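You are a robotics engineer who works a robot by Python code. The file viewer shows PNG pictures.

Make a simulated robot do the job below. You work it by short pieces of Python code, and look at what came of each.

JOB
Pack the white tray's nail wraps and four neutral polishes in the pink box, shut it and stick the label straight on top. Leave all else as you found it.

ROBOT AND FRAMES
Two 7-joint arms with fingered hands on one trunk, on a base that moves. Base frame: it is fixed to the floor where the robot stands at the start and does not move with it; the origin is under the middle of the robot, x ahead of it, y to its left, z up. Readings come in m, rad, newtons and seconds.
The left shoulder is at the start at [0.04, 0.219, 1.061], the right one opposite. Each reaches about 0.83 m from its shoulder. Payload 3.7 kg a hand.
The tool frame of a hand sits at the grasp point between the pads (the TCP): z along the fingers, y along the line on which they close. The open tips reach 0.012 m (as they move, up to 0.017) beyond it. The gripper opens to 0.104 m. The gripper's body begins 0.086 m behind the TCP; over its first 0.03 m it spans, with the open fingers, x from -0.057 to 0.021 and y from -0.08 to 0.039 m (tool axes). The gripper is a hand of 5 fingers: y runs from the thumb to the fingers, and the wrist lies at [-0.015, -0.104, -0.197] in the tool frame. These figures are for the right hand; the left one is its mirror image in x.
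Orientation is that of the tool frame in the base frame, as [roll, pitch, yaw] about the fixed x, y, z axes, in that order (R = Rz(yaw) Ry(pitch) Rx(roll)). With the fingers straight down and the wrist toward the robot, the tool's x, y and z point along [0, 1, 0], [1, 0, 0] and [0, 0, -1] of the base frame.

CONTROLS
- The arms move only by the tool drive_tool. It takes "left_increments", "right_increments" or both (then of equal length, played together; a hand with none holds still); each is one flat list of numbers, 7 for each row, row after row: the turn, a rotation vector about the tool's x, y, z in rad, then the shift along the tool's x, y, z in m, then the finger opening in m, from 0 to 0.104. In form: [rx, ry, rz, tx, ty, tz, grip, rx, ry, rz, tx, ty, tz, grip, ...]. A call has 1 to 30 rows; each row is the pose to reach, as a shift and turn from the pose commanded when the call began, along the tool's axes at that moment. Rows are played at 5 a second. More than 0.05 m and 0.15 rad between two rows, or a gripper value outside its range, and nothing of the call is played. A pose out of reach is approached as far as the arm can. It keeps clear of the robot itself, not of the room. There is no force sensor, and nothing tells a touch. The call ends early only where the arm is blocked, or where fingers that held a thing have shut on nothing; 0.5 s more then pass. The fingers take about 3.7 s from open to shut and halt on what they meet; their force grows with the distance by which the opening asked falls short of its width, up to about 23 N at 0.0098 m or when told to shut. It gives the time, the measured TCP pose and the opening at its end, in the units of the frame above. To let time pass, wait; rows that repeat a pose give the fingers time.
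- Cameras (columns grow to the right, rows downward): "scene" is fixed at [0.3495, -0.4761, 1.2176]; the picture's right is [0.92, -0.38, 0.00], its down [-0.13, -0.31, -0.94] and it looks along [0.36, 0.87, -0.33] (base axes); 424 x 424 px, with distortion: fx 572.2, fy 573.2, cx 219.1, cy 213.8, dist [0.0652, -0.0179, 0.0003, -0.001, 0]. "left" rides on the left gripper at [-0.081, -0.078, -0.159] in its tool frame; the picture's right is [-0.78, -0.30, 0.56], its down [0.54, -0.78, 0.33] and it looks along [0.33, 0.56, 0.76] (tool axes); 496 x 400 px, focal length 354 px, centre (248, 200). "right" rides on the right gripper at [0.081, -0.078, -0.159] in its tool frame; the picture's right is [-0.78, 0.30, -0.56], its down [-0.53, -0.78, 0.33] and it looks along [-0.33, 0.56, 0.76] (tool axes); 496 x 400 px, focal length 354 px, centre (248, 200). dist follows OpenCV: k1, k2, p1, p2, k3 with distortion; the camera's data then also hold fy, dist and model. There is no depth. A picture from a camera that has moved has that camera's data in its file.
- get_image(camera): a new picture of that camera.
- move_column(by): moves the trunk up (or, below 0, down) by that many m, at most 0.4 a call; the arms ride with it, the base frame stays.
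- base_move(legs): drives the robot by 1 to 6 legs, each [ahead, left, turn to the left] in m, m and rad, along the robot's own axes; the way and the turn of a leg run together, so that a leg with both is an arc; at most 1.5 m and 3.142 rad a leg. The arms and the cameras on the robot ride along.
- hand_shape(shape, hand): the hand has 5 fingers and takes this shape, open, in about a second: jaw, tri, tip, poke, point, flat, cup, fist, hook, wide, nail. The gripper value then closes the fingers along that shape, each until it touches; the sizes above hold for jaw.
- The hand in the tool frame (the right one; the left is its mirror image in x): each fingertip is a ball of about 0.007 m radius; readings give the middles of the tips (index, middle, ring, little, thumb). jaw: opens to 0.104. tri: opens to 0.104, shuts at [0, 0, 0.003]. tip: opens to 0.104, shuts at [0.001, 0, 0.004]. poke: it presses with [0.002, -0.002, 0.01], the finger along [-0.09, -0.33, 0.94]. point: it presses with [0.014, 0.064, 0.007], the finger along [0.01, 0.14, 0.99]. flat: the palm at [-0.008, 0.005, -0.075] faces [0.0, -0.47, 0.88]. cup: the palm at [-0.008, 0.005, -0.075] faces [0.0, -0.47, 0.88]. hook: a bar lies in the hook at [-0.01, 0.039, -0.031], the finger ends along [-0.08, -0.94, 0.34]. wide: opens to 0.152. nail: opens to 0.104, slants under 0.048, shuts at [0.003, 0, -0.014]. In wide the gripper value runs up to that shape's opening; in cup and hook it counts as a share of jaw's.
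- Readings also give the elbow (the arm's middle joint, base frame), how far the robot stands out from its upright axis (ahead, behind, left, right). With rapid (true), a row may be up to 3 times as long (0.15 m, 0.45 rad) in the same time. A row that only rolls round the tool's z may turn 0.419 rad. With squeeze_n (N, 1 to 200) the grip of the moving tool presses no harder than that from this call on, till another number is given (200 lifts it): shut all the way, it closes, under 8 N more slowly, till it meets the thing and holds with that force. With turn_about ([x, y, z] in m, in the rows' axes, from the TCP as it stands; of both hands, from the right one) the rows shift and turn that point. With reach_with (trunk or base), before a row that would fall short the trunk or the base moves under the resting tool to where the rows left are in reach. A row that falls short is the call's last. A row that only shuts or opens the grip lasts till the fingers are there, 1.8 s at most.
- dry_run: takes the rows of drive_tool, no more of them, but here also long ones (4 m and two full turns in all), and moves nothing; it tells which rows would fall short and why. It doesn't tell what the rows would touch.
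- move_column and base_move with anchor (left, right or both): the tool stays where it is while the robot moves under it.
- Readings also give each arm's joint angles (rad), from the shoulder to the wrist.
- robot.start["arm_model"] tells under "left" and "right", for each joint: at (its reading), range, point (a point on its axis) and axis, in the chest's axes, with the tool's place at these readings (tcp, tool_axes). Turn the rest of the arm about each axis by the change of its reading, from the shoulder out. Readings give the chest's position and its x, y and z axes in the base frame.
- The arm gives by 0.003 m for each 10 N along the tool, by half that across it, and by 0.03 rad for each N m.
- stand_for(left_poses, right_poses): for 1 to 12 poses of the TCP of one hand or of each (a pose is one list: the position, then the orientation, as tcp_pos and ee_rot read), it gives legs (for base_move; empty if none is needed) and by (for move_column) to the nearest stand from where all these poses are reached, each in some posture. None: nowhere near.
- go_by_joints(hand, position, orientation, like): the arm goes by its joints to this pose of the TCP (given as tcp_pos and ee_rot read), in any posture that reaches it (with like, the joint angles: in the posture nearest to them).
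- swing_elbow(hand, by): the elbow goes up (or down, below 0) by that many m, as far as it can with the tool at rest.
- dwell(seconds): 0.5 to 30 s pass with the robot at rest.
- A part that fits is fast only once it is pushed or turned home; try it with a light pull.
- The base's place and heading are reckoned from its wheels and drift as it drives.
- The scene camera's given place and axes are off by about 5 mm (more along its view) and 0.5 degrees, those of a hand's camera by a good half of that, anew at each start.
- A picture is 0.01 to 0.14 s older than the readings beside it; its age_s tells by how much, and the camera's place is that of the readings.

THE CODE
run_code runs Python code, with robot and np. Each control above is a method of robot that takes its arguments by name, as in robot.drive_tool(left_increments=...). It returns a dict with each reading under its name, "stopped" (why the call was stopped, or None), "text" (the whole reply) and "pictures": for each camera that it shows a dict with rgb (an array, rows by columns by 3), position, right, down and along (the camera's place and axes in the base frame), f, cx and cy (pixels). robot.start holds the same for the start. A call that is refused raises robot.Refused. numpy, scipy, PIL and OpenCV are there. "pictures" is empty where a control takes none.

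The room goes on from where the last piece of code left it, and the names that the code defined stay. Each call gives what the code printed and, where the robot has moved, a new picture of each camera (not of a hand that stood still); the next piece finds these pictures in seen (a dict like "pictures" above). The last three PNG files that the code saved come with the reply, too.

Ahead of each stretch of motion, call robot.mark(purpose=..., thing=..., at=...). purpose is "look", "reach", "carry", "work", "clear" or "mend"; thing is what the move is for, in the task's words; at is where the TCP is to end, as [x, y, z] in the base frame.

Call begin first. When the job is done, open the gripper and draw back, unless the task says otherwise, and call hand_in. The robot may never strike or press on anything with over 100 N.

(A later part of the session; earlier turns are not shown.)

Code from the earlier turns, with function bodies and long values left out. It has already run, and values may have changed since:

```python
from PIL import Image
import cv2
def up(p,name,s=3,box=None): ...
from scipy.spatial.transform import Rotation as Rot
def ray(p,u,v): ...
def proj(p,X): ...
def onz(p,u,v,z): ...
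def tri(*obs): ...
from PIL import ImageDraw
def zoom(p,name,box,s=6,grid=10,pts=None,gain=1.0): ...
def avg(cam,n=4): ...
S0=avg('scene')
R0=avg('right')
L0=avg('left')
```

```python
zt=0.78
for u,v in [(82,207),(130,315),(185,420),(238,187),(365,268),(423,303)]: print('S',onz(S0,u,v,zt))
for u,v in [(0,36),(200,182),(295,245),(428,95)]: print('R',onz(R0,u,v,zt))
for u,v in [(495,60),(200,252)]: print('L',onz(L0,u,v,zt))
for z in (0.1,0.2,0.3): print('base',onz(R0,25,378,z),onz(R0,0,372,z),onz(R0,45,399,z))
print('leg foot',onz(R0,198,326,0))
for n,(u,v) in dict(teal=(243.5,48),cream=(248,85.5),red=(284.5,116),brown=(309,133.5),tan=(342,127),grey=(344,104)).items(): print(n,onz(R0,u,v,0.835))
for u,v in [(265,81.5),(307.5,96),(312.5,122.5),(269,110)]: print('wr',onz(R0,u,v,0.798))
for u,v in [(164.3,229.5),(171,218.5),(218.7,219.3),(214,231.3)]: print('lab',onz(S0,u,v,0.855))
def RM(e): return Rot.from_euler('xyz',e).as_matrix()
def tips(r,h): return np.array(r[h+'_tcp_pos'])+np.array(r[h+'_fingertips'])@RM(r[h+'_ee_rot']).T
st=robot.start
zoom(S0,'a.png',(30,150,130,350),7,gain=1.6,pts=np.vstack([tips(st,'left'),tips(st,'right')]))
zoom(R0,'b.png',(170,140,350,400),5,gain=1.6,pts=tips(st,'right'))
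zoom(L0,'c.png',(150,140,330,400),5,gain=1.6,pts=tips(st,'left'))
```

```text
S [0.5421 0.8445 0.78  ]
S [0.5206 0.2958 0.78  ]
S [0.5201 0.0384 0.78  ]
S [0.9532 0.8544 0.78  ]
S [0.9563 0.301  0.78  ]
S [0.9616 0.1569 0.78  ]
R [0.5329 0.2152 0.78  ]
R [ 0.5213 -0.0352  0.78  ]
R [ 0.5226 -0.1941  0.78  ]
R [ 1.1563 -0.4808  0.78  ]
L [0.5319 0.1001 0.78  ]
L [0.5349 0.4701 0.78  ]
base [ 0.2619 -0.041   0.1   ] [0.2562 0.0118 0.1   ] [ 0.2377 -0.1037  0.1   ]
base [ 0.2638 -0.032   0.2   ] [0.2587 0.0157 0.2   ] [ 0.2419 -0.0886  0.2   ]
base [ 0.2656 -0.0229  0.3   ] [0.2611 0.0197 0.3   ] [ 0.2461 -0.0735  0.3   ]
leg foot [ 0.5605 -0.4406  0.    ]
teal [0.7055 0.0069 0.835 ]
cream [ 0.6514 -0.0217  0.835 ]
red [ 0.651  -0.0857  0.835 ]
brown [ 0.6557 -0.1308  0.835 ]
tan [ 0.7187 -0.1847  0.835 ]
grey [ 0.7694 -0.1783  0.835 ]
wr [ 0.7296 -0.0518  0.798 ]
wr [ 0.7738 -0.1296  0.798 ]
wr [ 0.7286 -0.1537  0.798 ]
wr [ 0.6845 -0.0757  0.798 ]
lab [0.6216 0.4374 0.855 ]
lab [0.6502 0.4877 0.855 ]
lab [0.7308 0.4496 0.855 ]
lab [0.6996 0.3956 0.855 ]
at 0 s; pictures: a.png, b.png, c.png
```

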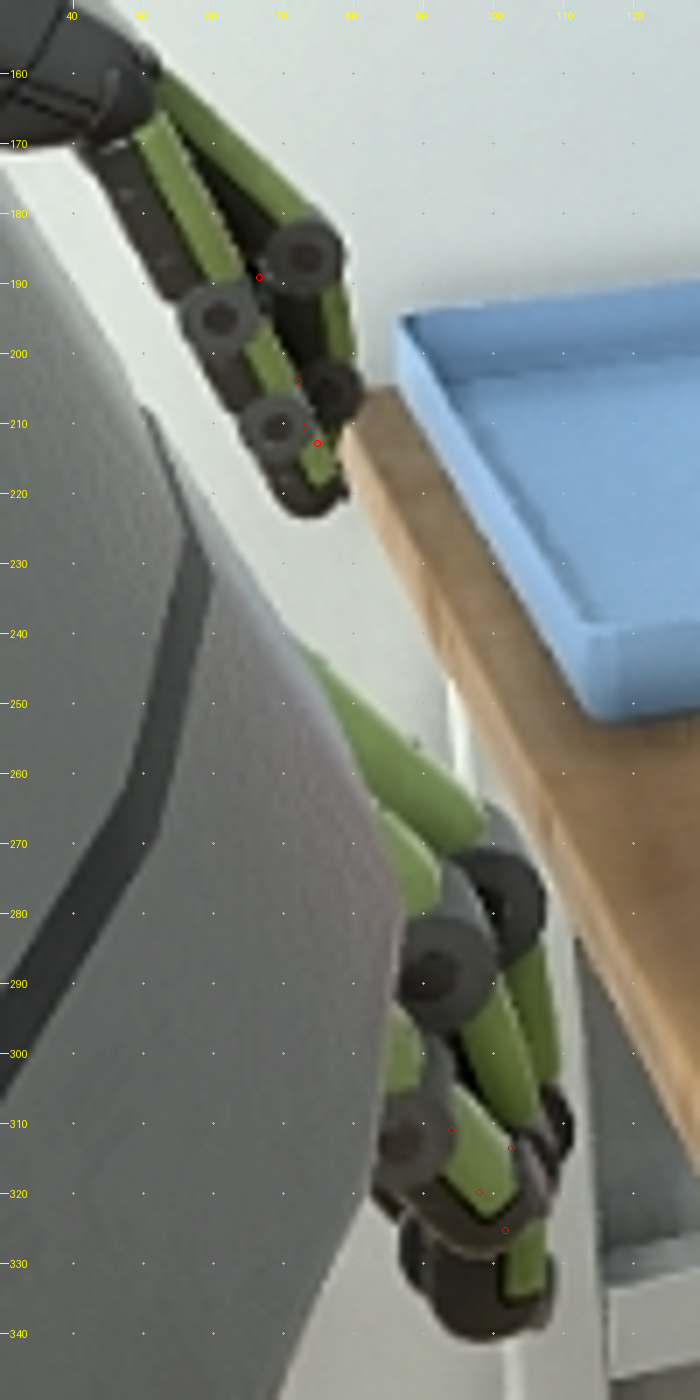

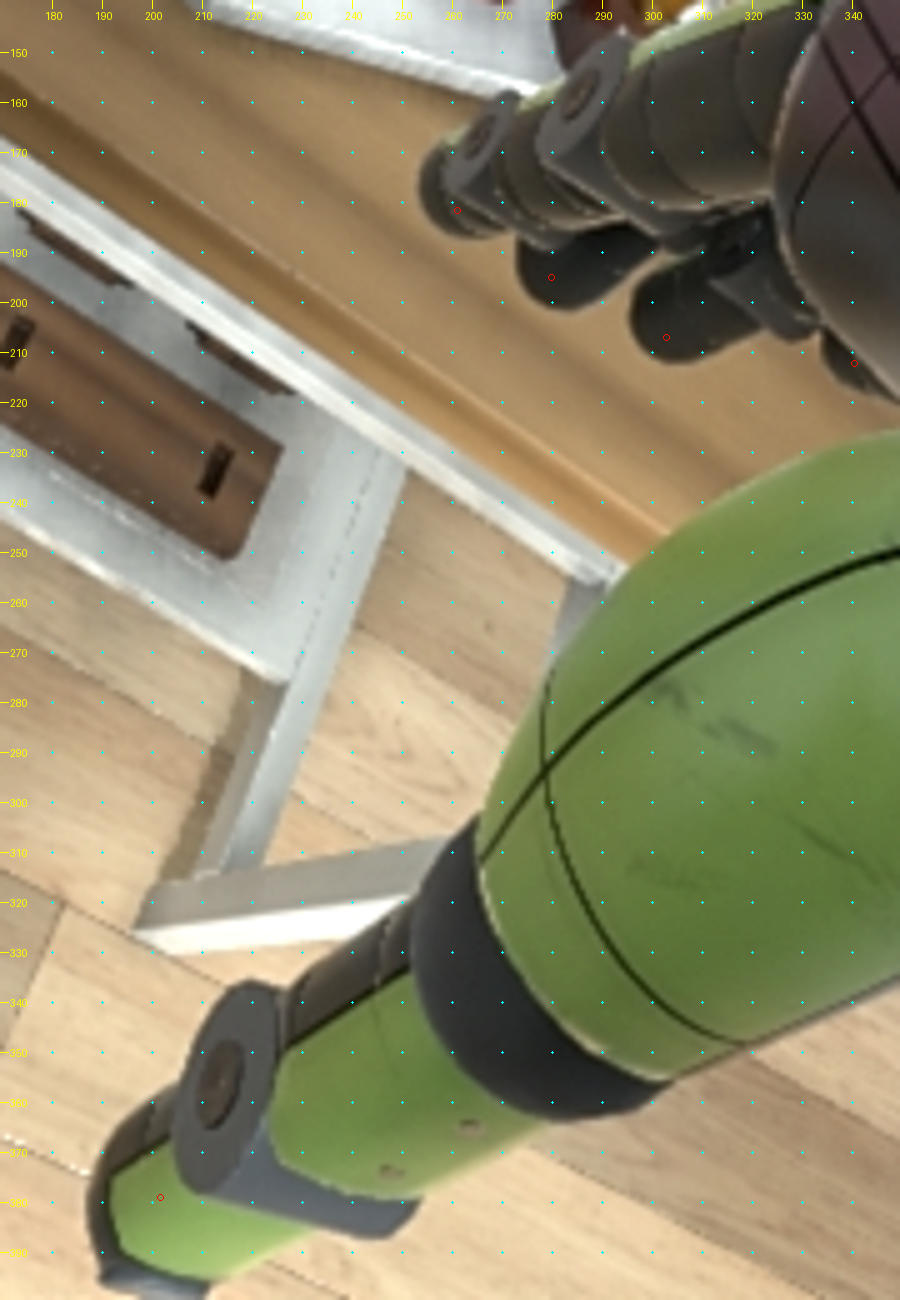

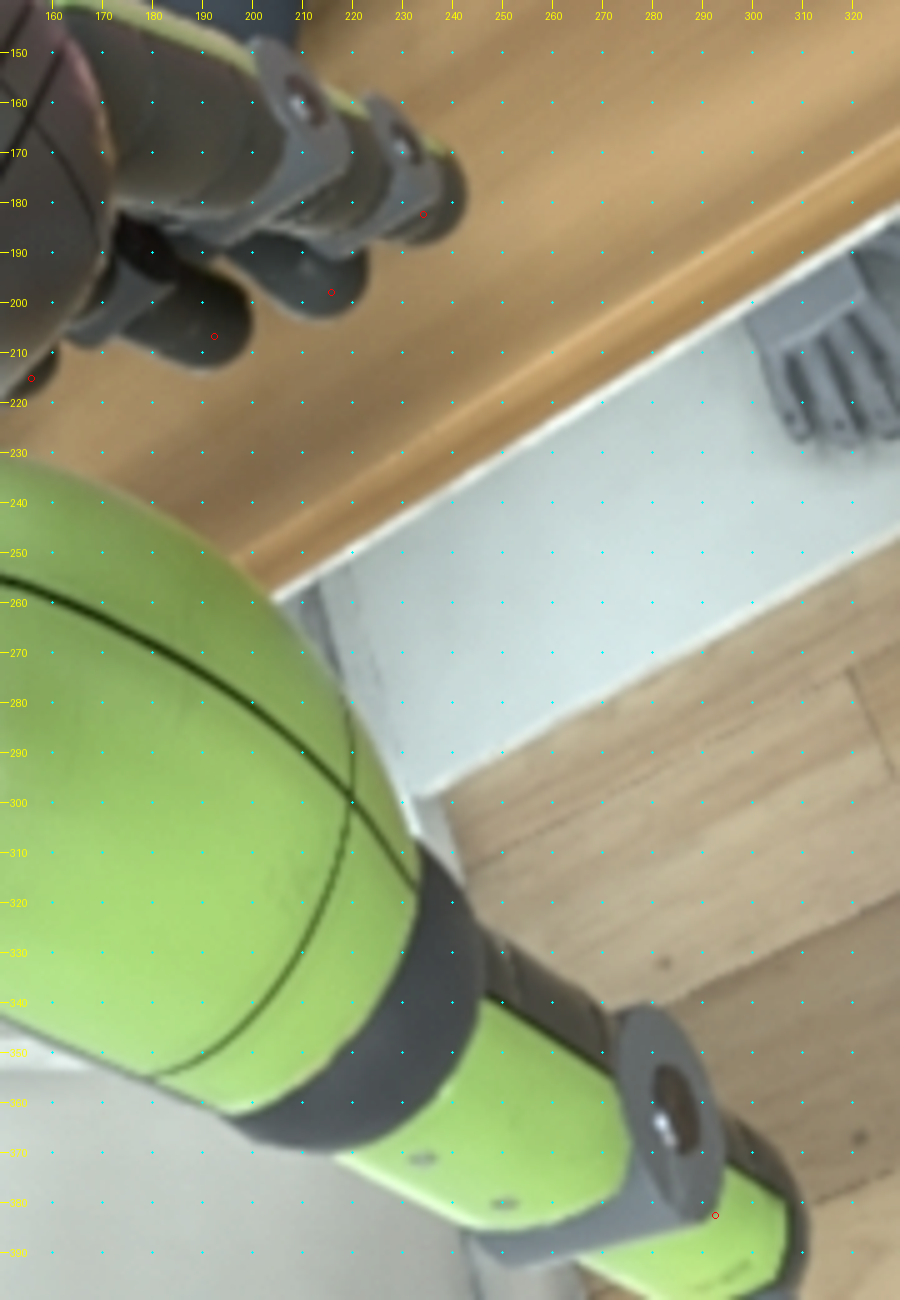

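```python
robot.mark(purpose="reach",thing="neutral polishes on the white tray",at=[0.52,0.15,0.976])
r=robot.base_move(legs=[[0.16,0.175,0.0]])
print(r['text'])
```

```text
clock: 2.4
left_tcp_pos: [0.5563, 0.4954, 0.9512]
left_ee_rot: [-3.138, 0.002, 1.573]
left_finger_gap: 0.1035
left_shape: jaw
left_fingertips: [[-0.0064, 0.0587, 0.0028], [0.0109, 0.0588, 0.0048], [0.0273, 0.0606, 0.0002], [0.0427, 0.0566, -0.0187], [0.0003, -0.0585, 0.002]]
left_joint angles: [-0.117, 1.833, 0.34, 2.29, 1.421, -1.119, 0.897]
left_elbow: [0.2308, 0.701, 1.1475]
right_tcp_pos: [0.5204, 0.1491, 0.976]
right_ee_rot: [-3.14, 0.0, 1.57]
right_finger_gap: 0.1039
right_shape: jaw
right_fingertips: [[0.0059, 0.0583, 0.0039], [-0.0104, 0.0586, 0.004], [-0.0275, 0.0585, 0.0], [-0.0431, 0.0572, -0.0191], [0.0005, -0.0592, 0.0017]]
right_joint angles: [1.923, 0.424, -1.445, 2.255, -1.777, 1.74, -1.346]
right_elbow: [0.4765, -0.1524, 1.1675]
trunk travel left (down, up): [-0.298, 0.174]
robot x, y, heading: [0.1603, 0.1773, -0.003]
stands out: [0.472, 0.4, 0.6, 0.392]
chest position: [0.1605, 0.1797, 1.0598]
chest axes: [[1.0, 0.0, -0.0007], [0.0, 1.0, -0.0014], [0.0007, 0.0014, 1.0]]
at 2 s; pictures: scene, right, left
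```

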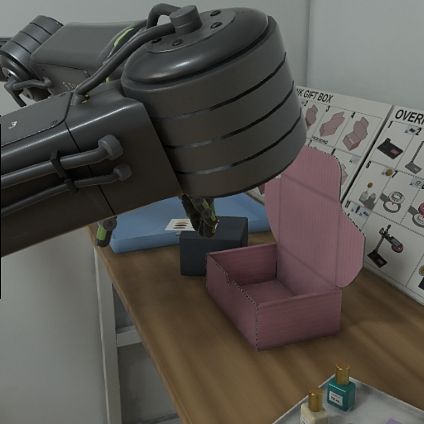

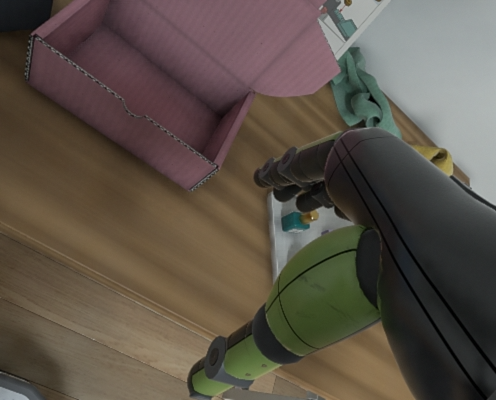

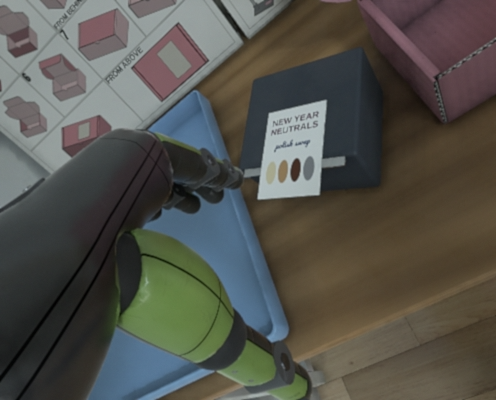

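```python
last=r
S1=avg('scene');R1=avg('right');L1=avg('left')
zoom(R1,'a.png',(10,0,350,240),4.2,gain=1.4)
zoom(L1,'b.png',(225,0,496,215),5.3,gain=1.4)
zoom(L1,'c.png',(0,0,260,190),5,gain=1.3)
```

```text
at 2 s; pictures: a.png, b.png, c.png
```

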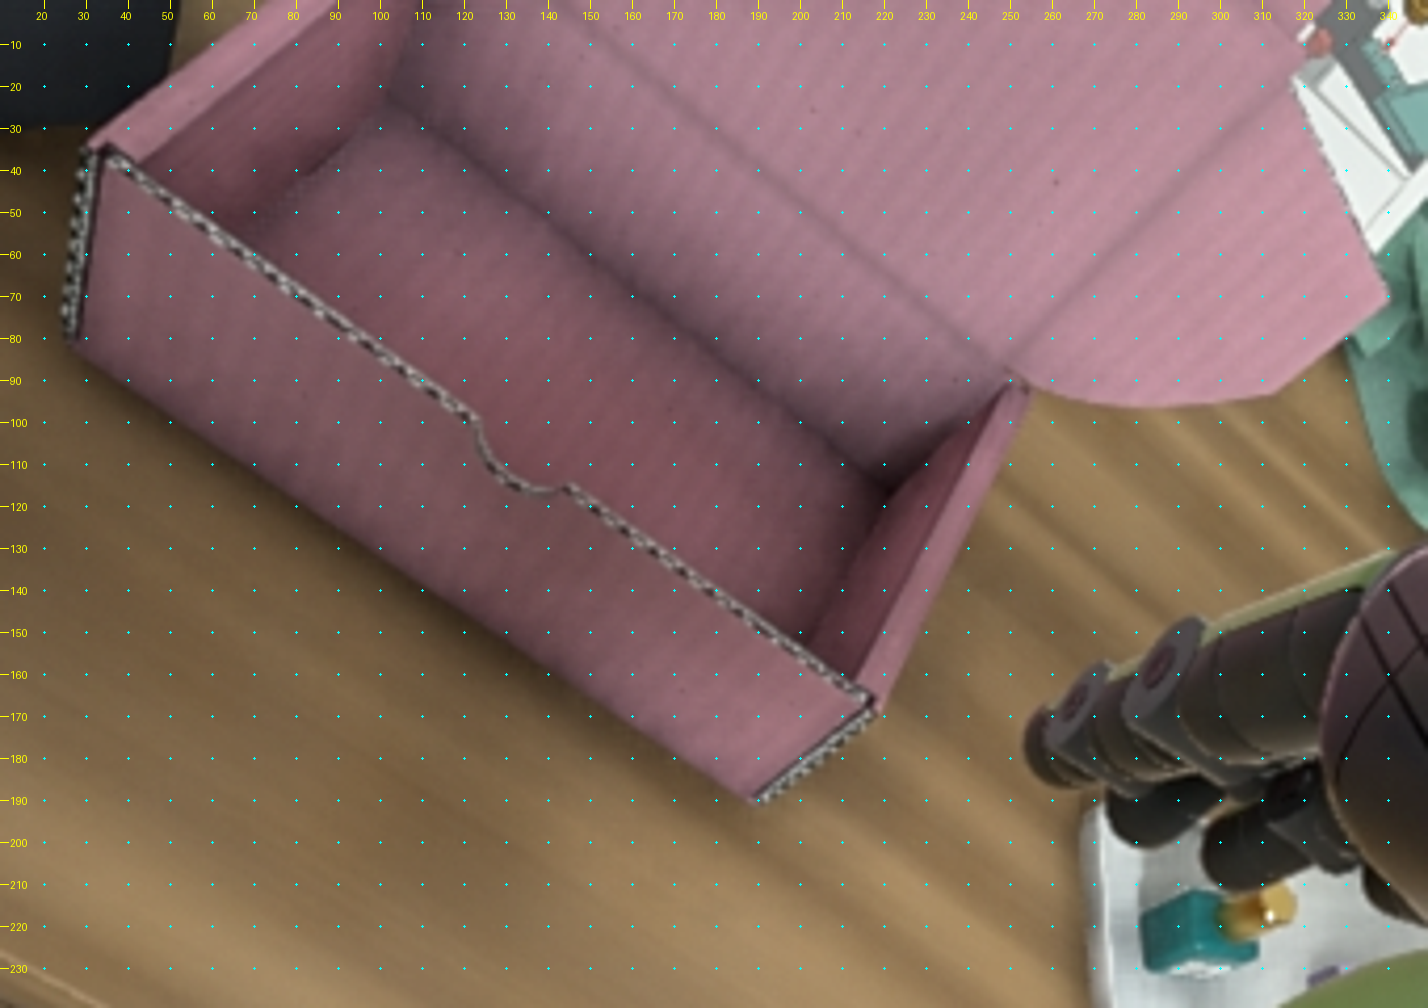

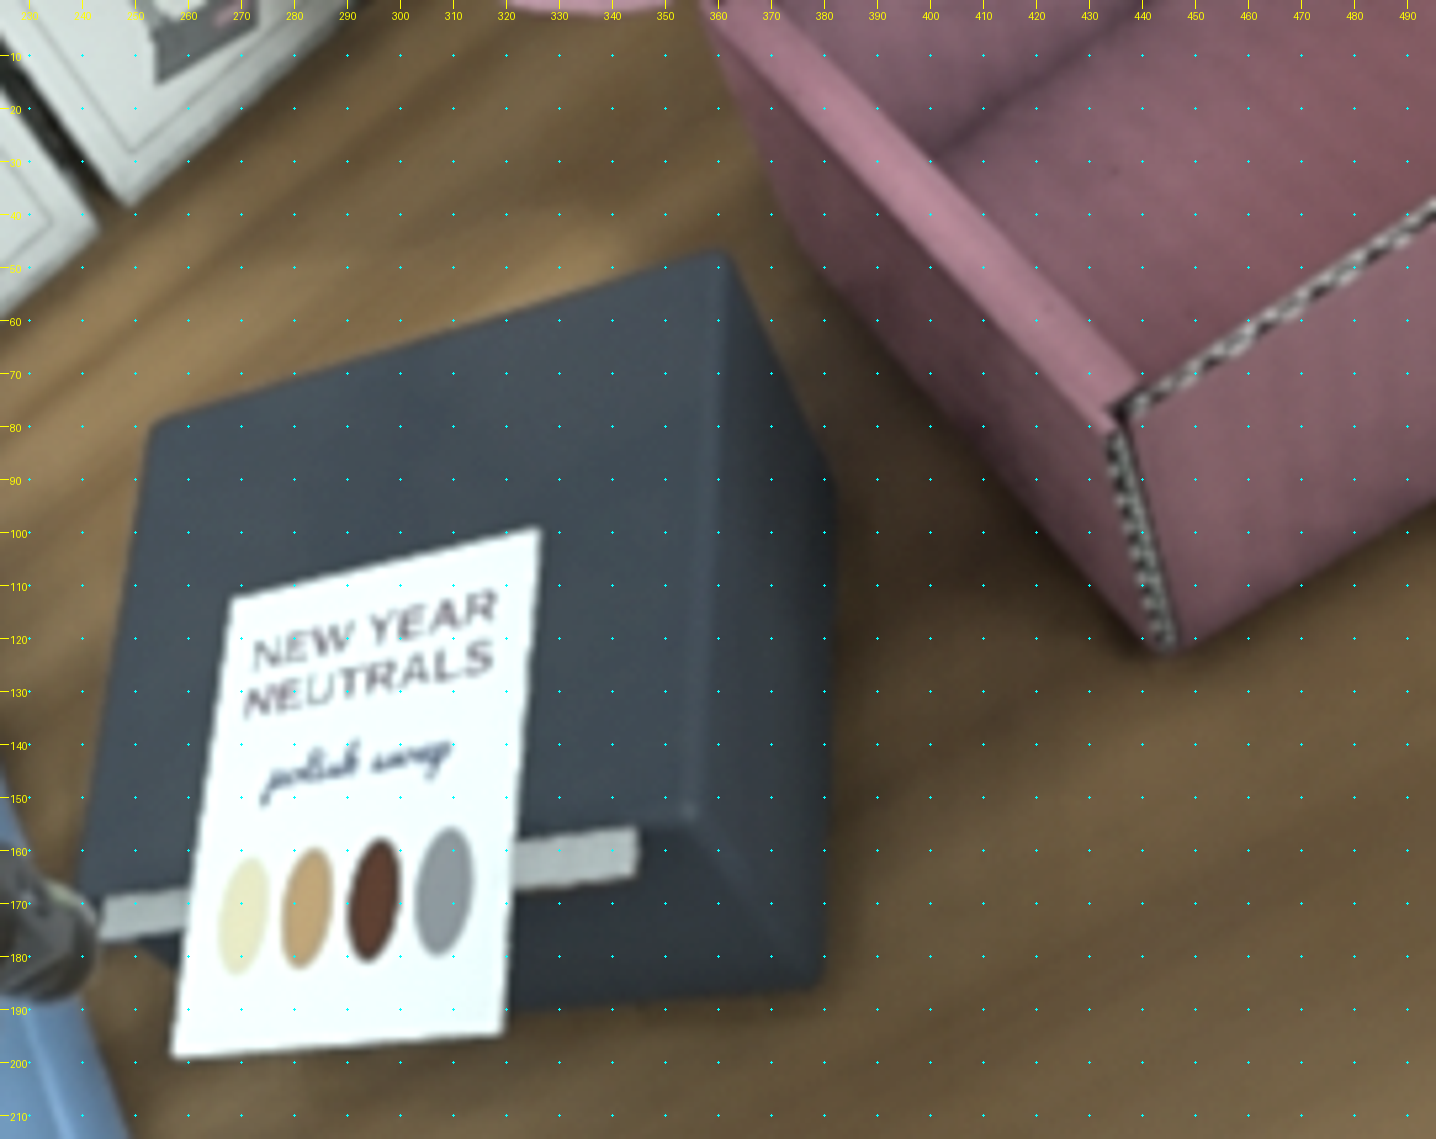

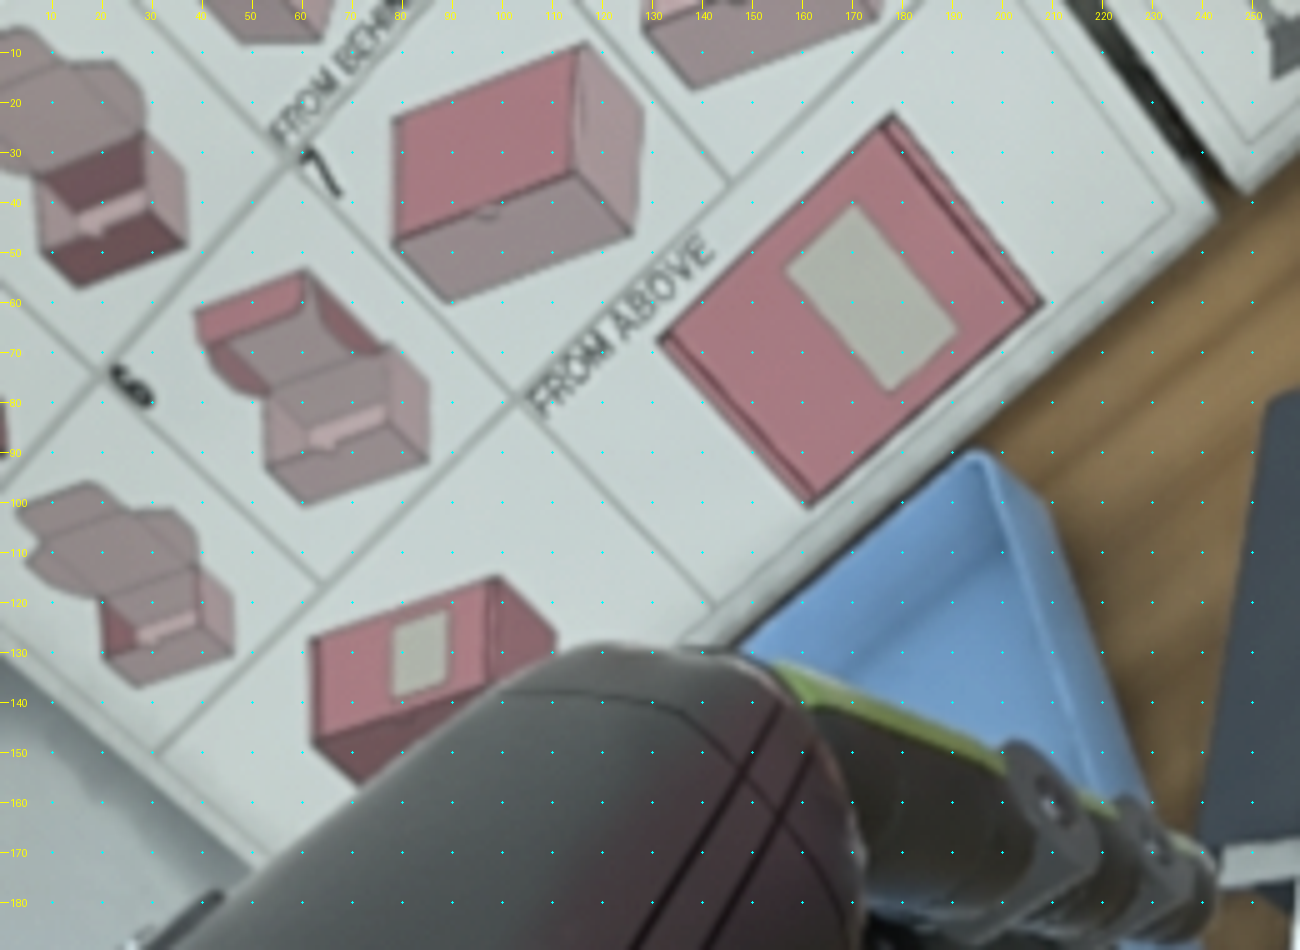

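```python
from scipy.optimize import least_squares
V={'S':(S0,'scene',0),'R0':(R0,'right',1),'L0':(L0,'left',1),'R1':(R1,'right',0),'L1':(L1,'left',0)}
OBS={
'FLt':{'S':(205.7,252.5),'L0':(211.5,95),'R1':(30,34.5),'L1':(433.5,80)},
'FLb':{'S':(206.3,290),'L0':(244,123),'R1':(24.5,81),'L1':(443,123.5)},
'FRb':{'S':(256.5,351),'L0':(378.5,21),'R0':(123.5,16.5),'R1':(191,191)},
'FRt':{'S':(257.5,306),'R1':(219,168.5)},
'BRt':{'S':(341.3,289),'R1':(255,92.5)},
'BLi':{'S':(275.5,278.5),'L0':(225,63),'R1':(100,23)},
'nL':{'S':(226,273),'L0':(271,46.5),'R1':(122.5,99.5)},
'nR':{'S':(232.5,280),'L0':(289.5,31),'R1':(145,115.5)},
'teal':{'S':(342,365),'R0':(243.5,48),'R1':(313,214.5)},
'cream':{'S':(315,390.3),'R0':(248,85.5)},
'lab_fr':{'S':(214,231.3),'L0':(161,106),'L1':(326.5,99)},
'lab_fl':{'S':(218.7,219.3),'L0':(130.7,115),'L1':(268,112.5)},
'lab_nr':{'S':(164.3,229.5),'L1':(319.3,194.6)},
'lab_nl':{'S':(171,218.5),'L1':(256.6,199.2)},
'wr0':{'S':(389,418),'R0':(265,81.5)},
'wingR1':{'S':(362.5,266),'R1':(340.5,69.5)},
'wingL1':{'S':(264,203.5),'L0':(112,8.5)},
'sh1':{'L0':(122,73.3),'L1':(208.5,60)},
'sh2':{'L0':(95.3,44.3),'L1':(178,22)},
'sh3':{'L0':(62.6,78.6),'L1':(130.7,67.3)},
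'sh4':{'L0':(89,105.7),'L1':(161.3,101.3)},
'sh5':{'L0':(41,116.1),'L1':(99,114.5)},
'sh6':{'L0':(11.8,126),'L1':(61.5,127),'S':(268,164.3)},
}
def corr(p,c,b=None):
    q=dict(p); A=np.stack([p['right'],p['down'],p['along']],1); pos=np.array(p['position'])+A@c[:3]; A=A@Rot.from_rotvec(c[3:6]).as_matrix()
    if b is not None:
        Rz=Rot.from_rotvec([0,0,b[2]]).as_matrix(); pos=Rz@pos+[b[0],b[1],0]; A=Rz@A
    q['position']=pos;q['right'],q['down'],q['along']=A.T
    if 'dist' not in p: q['cx']=p['cx']-.5;q['cy']=p['cy']-.5
    return q
CAL={'scene':np.zeros(6),'left':np.zeros(6),'right':np.zeros(6)}
def BA(extra=None,verbose=True):
    global PT,CV
    names=list(OBS); vn=[v for v in V if V[v][1]!='scene']
    X0=[tri(*[(V[v][0],*uv) for v,uv in OBS[n].items()])[0] for n in names]
    def unpack(x):
        cal={'scene':x[0:6],'left':x[6:12],'right':x[12:18]}; b=x[18:21]; e=x[21:21+6*len(vn)].reshape(-1,6)
        cv={v:corr(p,cal[c]+(e[vn.index(v)] if v in vn else 0),b if bb else None) for v,(p,c,bb) in V.items()}
        return cal,b,e,cv,dict(zip(names,x[21+6*len(vn):].reshape(-1,3)))
    def f(x):
        cal,b,e,cv,P=unpack(x); res=[]
        for n in names:
            for v,uv in OBS[n].items(): res+=list((proj(cv[v],P[n])[0]-uv)/0.6)
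        res+=list(cal['scene']/[.004,.004,.008,.007,.007,.007])
        for h in('left','right'): res+=list(cal[h]/[.002,.002,.003,.004,.004,.004])
        res+=list(b/[.004,.004,.005]); res+=list((e/[.0005,.0005,.0005,.0015,.0015,.0015]).ravel())
        if extra: res+=list(extra(P))
        return np.array(res)
    s=least_squares(f,np.r_[np.zeros(21+6*len(vn)),np.ravel(X0)],loss='soft_l1',f_scale=2,x_scale=0.01)
    cal,b,e,CV,PT=unpack(s.x); CAL.update(cal)
    print('cost',s.cost,cal,'base',b)
    if verbose:
        for n in names: print(n,PT[n],{v:np.round(proj(CV[v],PT[n])[0]-uv,1).tolist() for v,uv in OBS[n].items() if np.abs(proj(CV[v],PT[n])[0]-uv).max()>0.8})
ex=lambda P:[(P['FLb'][2]-P['FRb'][2])/.001,(P['FLt'][2]-P['FRt'][2])/.001,(P['FRt'][2]-P['BRt'][2])/.001]
BA(ex)
```

```text
cost 174.74300825615325 {'scene': array([-0.0029, -0.0068, -0.0054,  0.0045, -0.0008,  0.0015]), 'left': array([-0.0001, -0.0011,  0.0016, -0.0036,  0.0014, -0.0041]), 'right': array([-0.0008,  0.001 ,  0.0014, -0.0002,  0.0008,  0.0012])} base [-0.0019 -0.0004  0.001 ]
FLt [0.6602 0.3454 0.8524] {}
FLb [0.662  0.3459 0.783 ] {}
FRb [0.6599 0.1466 0.7828] {'R1': [-0.9, 0.3]}
FRt [0.6591 0.1466 0.8519] {}
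BRt [0.7909 0.1453 0.8515] {'S': [-0.9, 0.9], 'R1': [0.8, -0.9]}
BLi [0.7875 0.3356 0.7857] {}
nL [0.66   0.2585 0.8522] {}
nR [0.6603 0.234  0.8516] {}
teal [0.6994 0.0052 0.836 ] {'R1': [0.6, -1.1]}
cream [ 0.6464 -0.0231  0.8357] {}
lab_fr [0.7043 0.4178 0.8578] {}
lab_fl [0.7346 0.4705 0.859 ] {}
lab_nr [0.625  0.4635 0.8575] {}
lab_nl [0.6555 0.5161 0.8578] {}
wr0 [ 0.7252 -0.0534  0.7985] {}
wingR1 [0.7876 0.0991 0.9474] {'S': [0.7, -26.9], 'R1': [-0.8, 1.0]}
wingL1 [0.788  0.3881 0.9476] {'S': [0.2, -20.7]}
sh1 [0.9624 0.5295 0.7997] {}
sh2 [0.9981 0.5301 0.8563] {}
sh3 [1.0036 0.6346 0.8545] {}
sh4 [0.9656 0.6336 0.7983] {}
sh5 [0.9947 0.7346 0.839 ] {}
sh6 [1.0101 0.8049 0.8611] {}
at 2 s; pictures: none, as the robot has not moved
```

```python
OBS['wingR1']={'S':(362.5,266),'R1':(312,93.5)}
OBS['wingR2']={'S':(364.5,236.5),'R1':(340.5,69.5)}
OBS['wingL1']={'S':(264,203.5),'L0':(138,32.5)}
OBS['wingL2']={'S':(264.5,180.8),'L0':(112,8.5)}
BA(ex)
def onx(p,u,v,x):
    o,d=ray(p,u,v); return o+d*(x-o[0])/d[0]
for n,uv in dict(hingeR=(335,286),hingeL=(277.5,243),creaseR=(340.5,202),creaseL=(281,173),wcR=(339.5,209),wcL=(280,177.5),topL=(292,139.5),topR=(331,154.5)).items(): print(n,onx(CV['S'],*uv,0.789))
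print('hingeR',onx(CV['R1'],249.5,88.5,0.789),'wing root',onx(CV['R1'],317.5,18,0.789))
for uv in [(260,93),(270,95.5),(285,96.5),(300,95.5)]: print(onx(CV['R1'],*uv,0.789))
BOT={}
for n,(u,v) in dict(teal=(243.5,48),cream=(248,85.5),red=(284.5,116),brown=(309,133.5),tan=(342,127),grey=(344,104)).items(): BOT[n]=onz(CV['R0'],u,v,0.836);print(n,BOT[n])
for u,v in [(265,81.5),(307.5,96),(312.5,122.5),(269,110)]: print('wr',onz(CV['R0'],u,v,0.7985))
for z in (0.783,0.786):print(onz(CV['R0'],259.3,87,z),onz(CV['R0'],263.5,114.5,z),onz(CV['R0'],306.5,126.5,z))
print('teal base',[onz(CV['S'],*uv,0.785) for uv in [(326.5,402),(345.5,411.5),(355,402)]])
print('cream base',[onz(CV['R0'],*uv,0.785) for uv in [(219,105),(232.5,116)]])
```

```text
cost 13.984695348587316 {'scene': array([-0.0005, -0.0006,  0.0048,  0.0089, -0.0023,  0.0035]), 'left': array([-0.0006, -0.0008,  0.0011, -0.0027,  0.002 , -0.0041]), 'right': array([-0.0001,  0.0013, -0.0005, -0.0017,  0.0019,  0.0015])} base [-0.0032 -0.0011  0.0011]
FLt [0.6608 0.3453 0.8516] {}
FLb [0.6623 0.3456 0.7824] {}
FRb [0.6595 0.1455 0.7827] {'R1': [-1.2, 0.3]}
FRt [0.659  0.1451 0.8516] {}
BRt [0.7897 0.144  0.8516] {}
BLi [0.7873 0.3348 0.7858] {}
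nL [0.6608 0.2578 0.8512] {}
nR [0.6609 0.2331 0.8508] {}
teal [0.6974 0.0037 0.8371] {}
cream [ 0.6445 -0.0247  0.8369] {}
lab_fr [0.7056 0.418  0.8567] {}
lab_fl [0.736 0.471 0.858] {}
lab_nr [0.6265 0.4641 0.8554] {}
lab_nl [0.6572 0.5173 0.8558] {}
wr0 [ 0.7211 -0.0547  0.8011] {}
wingR1 [0.7868 0.0972 0.9063] {}
wingL1 [0.7896 0.3895 0.9067] {}
sh1 [0.9641 0.5298 0.7992] {}
sh2 [0.9998 0.5304 0.856 ] {}
sh3 [1.005  0.6351 0.8544] {}
sh4 [0.9671 0.6342 0.7978] {}
sh5 [0.9959 0.7351 0.8388] {}
sh6 [1.0099 0.8046 0.8614] {}
wingR2 [0.7874 0.0978 0.9493] {}
wingL2 [0.7889 0.3882 0.9486] {}
hingeR [0.789  0.1582 0.8505]
hingeL [0.789  0.3341 0.8521]
creaseR [0.789  0.1583 0.9772]
creaseL [0.789  0.3296 0.9767]
wcR [0.789  0.1596 0.9667]
wcL [0.789  0.3325 0.9684]
topL [0.789  0.2979 1.0378]
topR [0.789  0.1884 1.0372]
hingeR [0.789  0.1525 0.8511] wing root [0.789  0.1538 0.9706]
[0.789  0.1394 0.856 ]
[0.789  0.1285 0.8629]
[0.789  0.115  0.8761]
[0.789  0.1038 0.8912]
teal [0.6995 0.0035 0.836 ]
cream [ 0.6455 -0.0249  0.836 ]
red [ 0.6451 -0.0889  0.836 ]
brown [ 0.6498 -0.1339  0.836 ]
tan [ 0.7126 -0.188   0.836 ]
grey [ 0.7633 -0.1818  0.836 ]
wr [ 0.7243 -0.0555  0.7985]
wr [ 0.7685 -0.1335  0.7985]
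wr [ 0.7233 -0.1575  0.7985]
wr [ 0.6792 -0.0793  0.7985]
[ 0.7252 -0.0557  0.783 ] [ 0.6817 -0.0798  0.783 ] [ 0.7255 -0.1581  0.783 ]
[ 0.7214 -0.0547  0.786 ] [ 0.6782 -0.0787  0.786 ] [ 0.7216 -0.1564  0.786 ]
teal base [array([0.6855, 0.012 , 0.785 ]), array([ 0.6964, -0.0108,  0.785 ]), array([ 0.7167, -0.0006,  0.785 ])]
cream base [array([ 0.6371, -0.0133,  0.785 ]), array([ 0.6363, -0.0372,  0.785 ])]
at 2 s; pictures: none, as the robot has not moved
```

```python
from scipy.spatial.transform import Slerp
from scipy.interpolate import PchipInterpolator
DOWN=np.array([[0,1,0],[1,0,0],[0,0,-1.]]).T
def rx(a): return Rot.from_euler('x',a,degrees=True).as_matrix()
def ry(a): return Rot.from_euler('y',a,degrees=True).as_matrix()
def rz(a): return Rot.from_euler('z',a,degrees=True).as_matrix()
def pose(h,r=None):
    r=r or last; return np.array(r[h+'_tcp_pos'],float),RM(r[h+'_ee_rot'])
GR={'left':0.104,'right':0.104}
CMD={h:pose(h) for h in GR}
def rows_of(h,seq):
    p0,R0_=CMD[h]; out=[]
    for p,R,g in seq: out+=list(Rot.from_matrix(R0_.T@R).as_rotvec())+list(R0_.T@(np.array(p)-p0))+[g]
    return [float(round(x,5)) for x in out]
def spline(h,wps,step=0.035,ang=0.11,n=None,ease=True,start=None):
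    W=[start or (*CMD[h],GR[h])]+[(np.array(p,float),R,g) for p,R,g in wps]
    t=[0]
    for a,b in zip(W,W[1:]): t.append(t[-1]+max(np.linalg.norm(b[0]-a[0])/step,Rot.from_matrix(a[1].T@b[1]).magnitude()/ang,abs(b[2]-a[2])/0.008,0.3))
    t=np.array(t); fp=PchipInterpolator(t,[w[0] for w in W]); fr=Slerp(t,Rot.from_matrix([w[1] for w in W]))
    N=n or int(np.ceil(t[-1]*(1.2 if ease else 1)))
    while True:
        s=np.linspace(0,1,N+1); s=s-0.5*np.sin(2*np.pi*s)/(2*np.pi) if ease else s
        T=np.clip(s*t[-1],0,t[-1]); P=fp(T); Rs=fr(T)
        if n or (np.linalg.norm(np.diff(P,axis=0),axis=1).max()<0.049 and (Rs[:-1].inv()*Rs[1:]).magnitude().max()<0.147): break
        N+=1
    G=np.interp(T,t,[w[2] for w in W])
    return [(P[i],Rs[i].as_matrix(),G[i]) for i in range(1,N+1)]
def report(hs=('left','right')):
    for h in hs:
        p,R=pose(h); print(h,'tcp',p,'err mm',np.round((p-CMD[h][0])*1e3,1),'rot err',np.round(np.degrees(Rot.from_matrix(R@CMD[h][1].T).as_rotvec()),1),'gap',last[h+'_finger_gap'],'q',last[h+'_joint angles'],'elbow',last[h+'_elbow'])
def play(left=None,right=None,dry=False,quiet=False,**kw):
    global last
    sq={h:s for h,s in (('left',left),('right',right)) if s}
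    n=max(len(s) for s in sq.values()); sq={h:list(s)+[s[-1]]*(n-len(s)) for h,s in sq.items()}
    if dry:
        idx=np.unique(np.linspace(0,n-1,min(n,30)).round().astype(int))
        print(robot.dry_run(**{h+'_increments':rows_of(h,[s[i] for i in idx]) for h,s in sq.items()})['text']); return
    for i in range(0,n,30):
        last=robot.drive_tool(**{h+'_increments':rows_of(h,s[i:i+30]) for h,s in sq.items()},**kw)
        for h,s in sq.items(): e=s[i:i+30][-1]; CMD[h]=(np.array(e[0],float),e[1]); GR[h]=e[2]
        if last['stopped']:
            print('STOPPED',last['stopped']); report(sq)
            for h in sq: CMD[h]=pose(h)
            raise RuntimeError('stopped')
    if not quiet: report(sq)
def grip(h,g,n=1,**kw): play(**{h:[(*CMD[h],g)]*n},**kw)
def cam(c,n=3):
    p=avg(c,n); q=corr(p,CAL[c]); q['raw']=p; return q
robot.mark(purpose="reach",thing="cream polish",at=[0.645,-0.025,0.828])
last=robot.hand_shape(shape='tri',hand='right'); print(last['text'])
```

```text
clock: 3.3
left_tcp_pos: [0.5562, 0.4956, 0.9511]
left_ee_rot: [-3.138, 0.002, 1.573]
left_finger_gap: 0.1035
left_shape: jaw
left_fingertips: [[-0.0064, 0.0587, 0.0028], [0.0109, 0.0588, 0.0048], [0.0273, 0.0606, 0.0002], [0.0427, 0.0566, -0.0187], [0.0003, -0.0585, 0.002]]
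left_joint angles: [-0.117, 1.833, 0.34, 2.29, 1.421, -1.119, 0.895]
left_elbow: [0.2308, 0.7025, 1.1451]
right_tcp_pos: [0.5202, 0.1493, 0.976]
right_ee_rot: [-3.14, 0.0, 1.57]
right_finger_gap: 0.1022
right_shape: tri
right_fingertips: [[0.0091, 0.0581, 0.0023], [-0.009, 0.0588, 0.004], [-0.0247, -0.0066, -0.0513], [-0.0366, -0.0093, -0.0548], [0.0005, -0.0592, 0.0017]]
right_joint angles: [1.923, 0.424, -1.445, 2.255, -1.777, 1.74, -1.344]
right_elbow: [0.4765, -0.1524, 1.1675]
trunk travel left (down, up): [-0.298, 0.174]
robot x, y, heading: [0.1603, 0.1773, -0.003]
stands out: [0.472, 0.4, 0.601, 0.392]
chest position: [0.1604, 0.1798, 1.0598]
chest axes: [[1.0, 0.0, -0.0007], [0.0, 1.0, -0.0014], [0.0007, 0.0014, 1.0]]
at 3 s; pictures: scene
```

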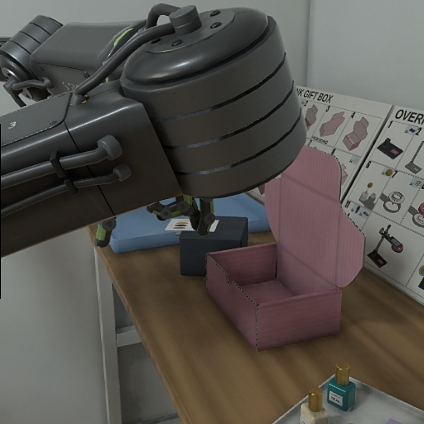

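```python
Rw=rz(29)@rx(-14)@DOWN
sq=spline('right',[([0.718,-0.099,0.875],Rw,0.070)])
play(right=sq,dry=True)
robot.mark(purpose="reach",thing="nail wraps",at=[0.718,-0.099,0.799])
play(right=sq)
R2=cam('right')
zoom(R2,'a.png',(60,110,420,400),4,gain=1.2)
print(last['right_fingertips'])
```

```text
every row is in reach
right fingertips at the last pose, as now bent (base frame): [[0.764, -0.065, 0.871], [0.773, -0.08, 0.874], [0.717, -0.114, 0.932], [0.72, -0.123, 0.938], [0.666, -0.129, 0.874]]
right tcp [ 0.7164 -0.0987  0.8772] err mm [-1.6  0.3  2.2] rot err [0.2 0.2 0.2] gap 0.0699 q [1.662, 1.031, -1.649, 1.777, -1.927, 0.991, -2.862] elbow [0.3827, -0.3045, 1.0758]
[[0.0086, 0.0422, 0.0041], [-0.009, 0.0409, 0.0044], [-0.0235, -0.0067, -0.0569], [-0.0364, -0.0087, -0.0628], [-0.0002, -0.043, 0.0034]]
at 7 s; pictures: scene, right, a.png
```

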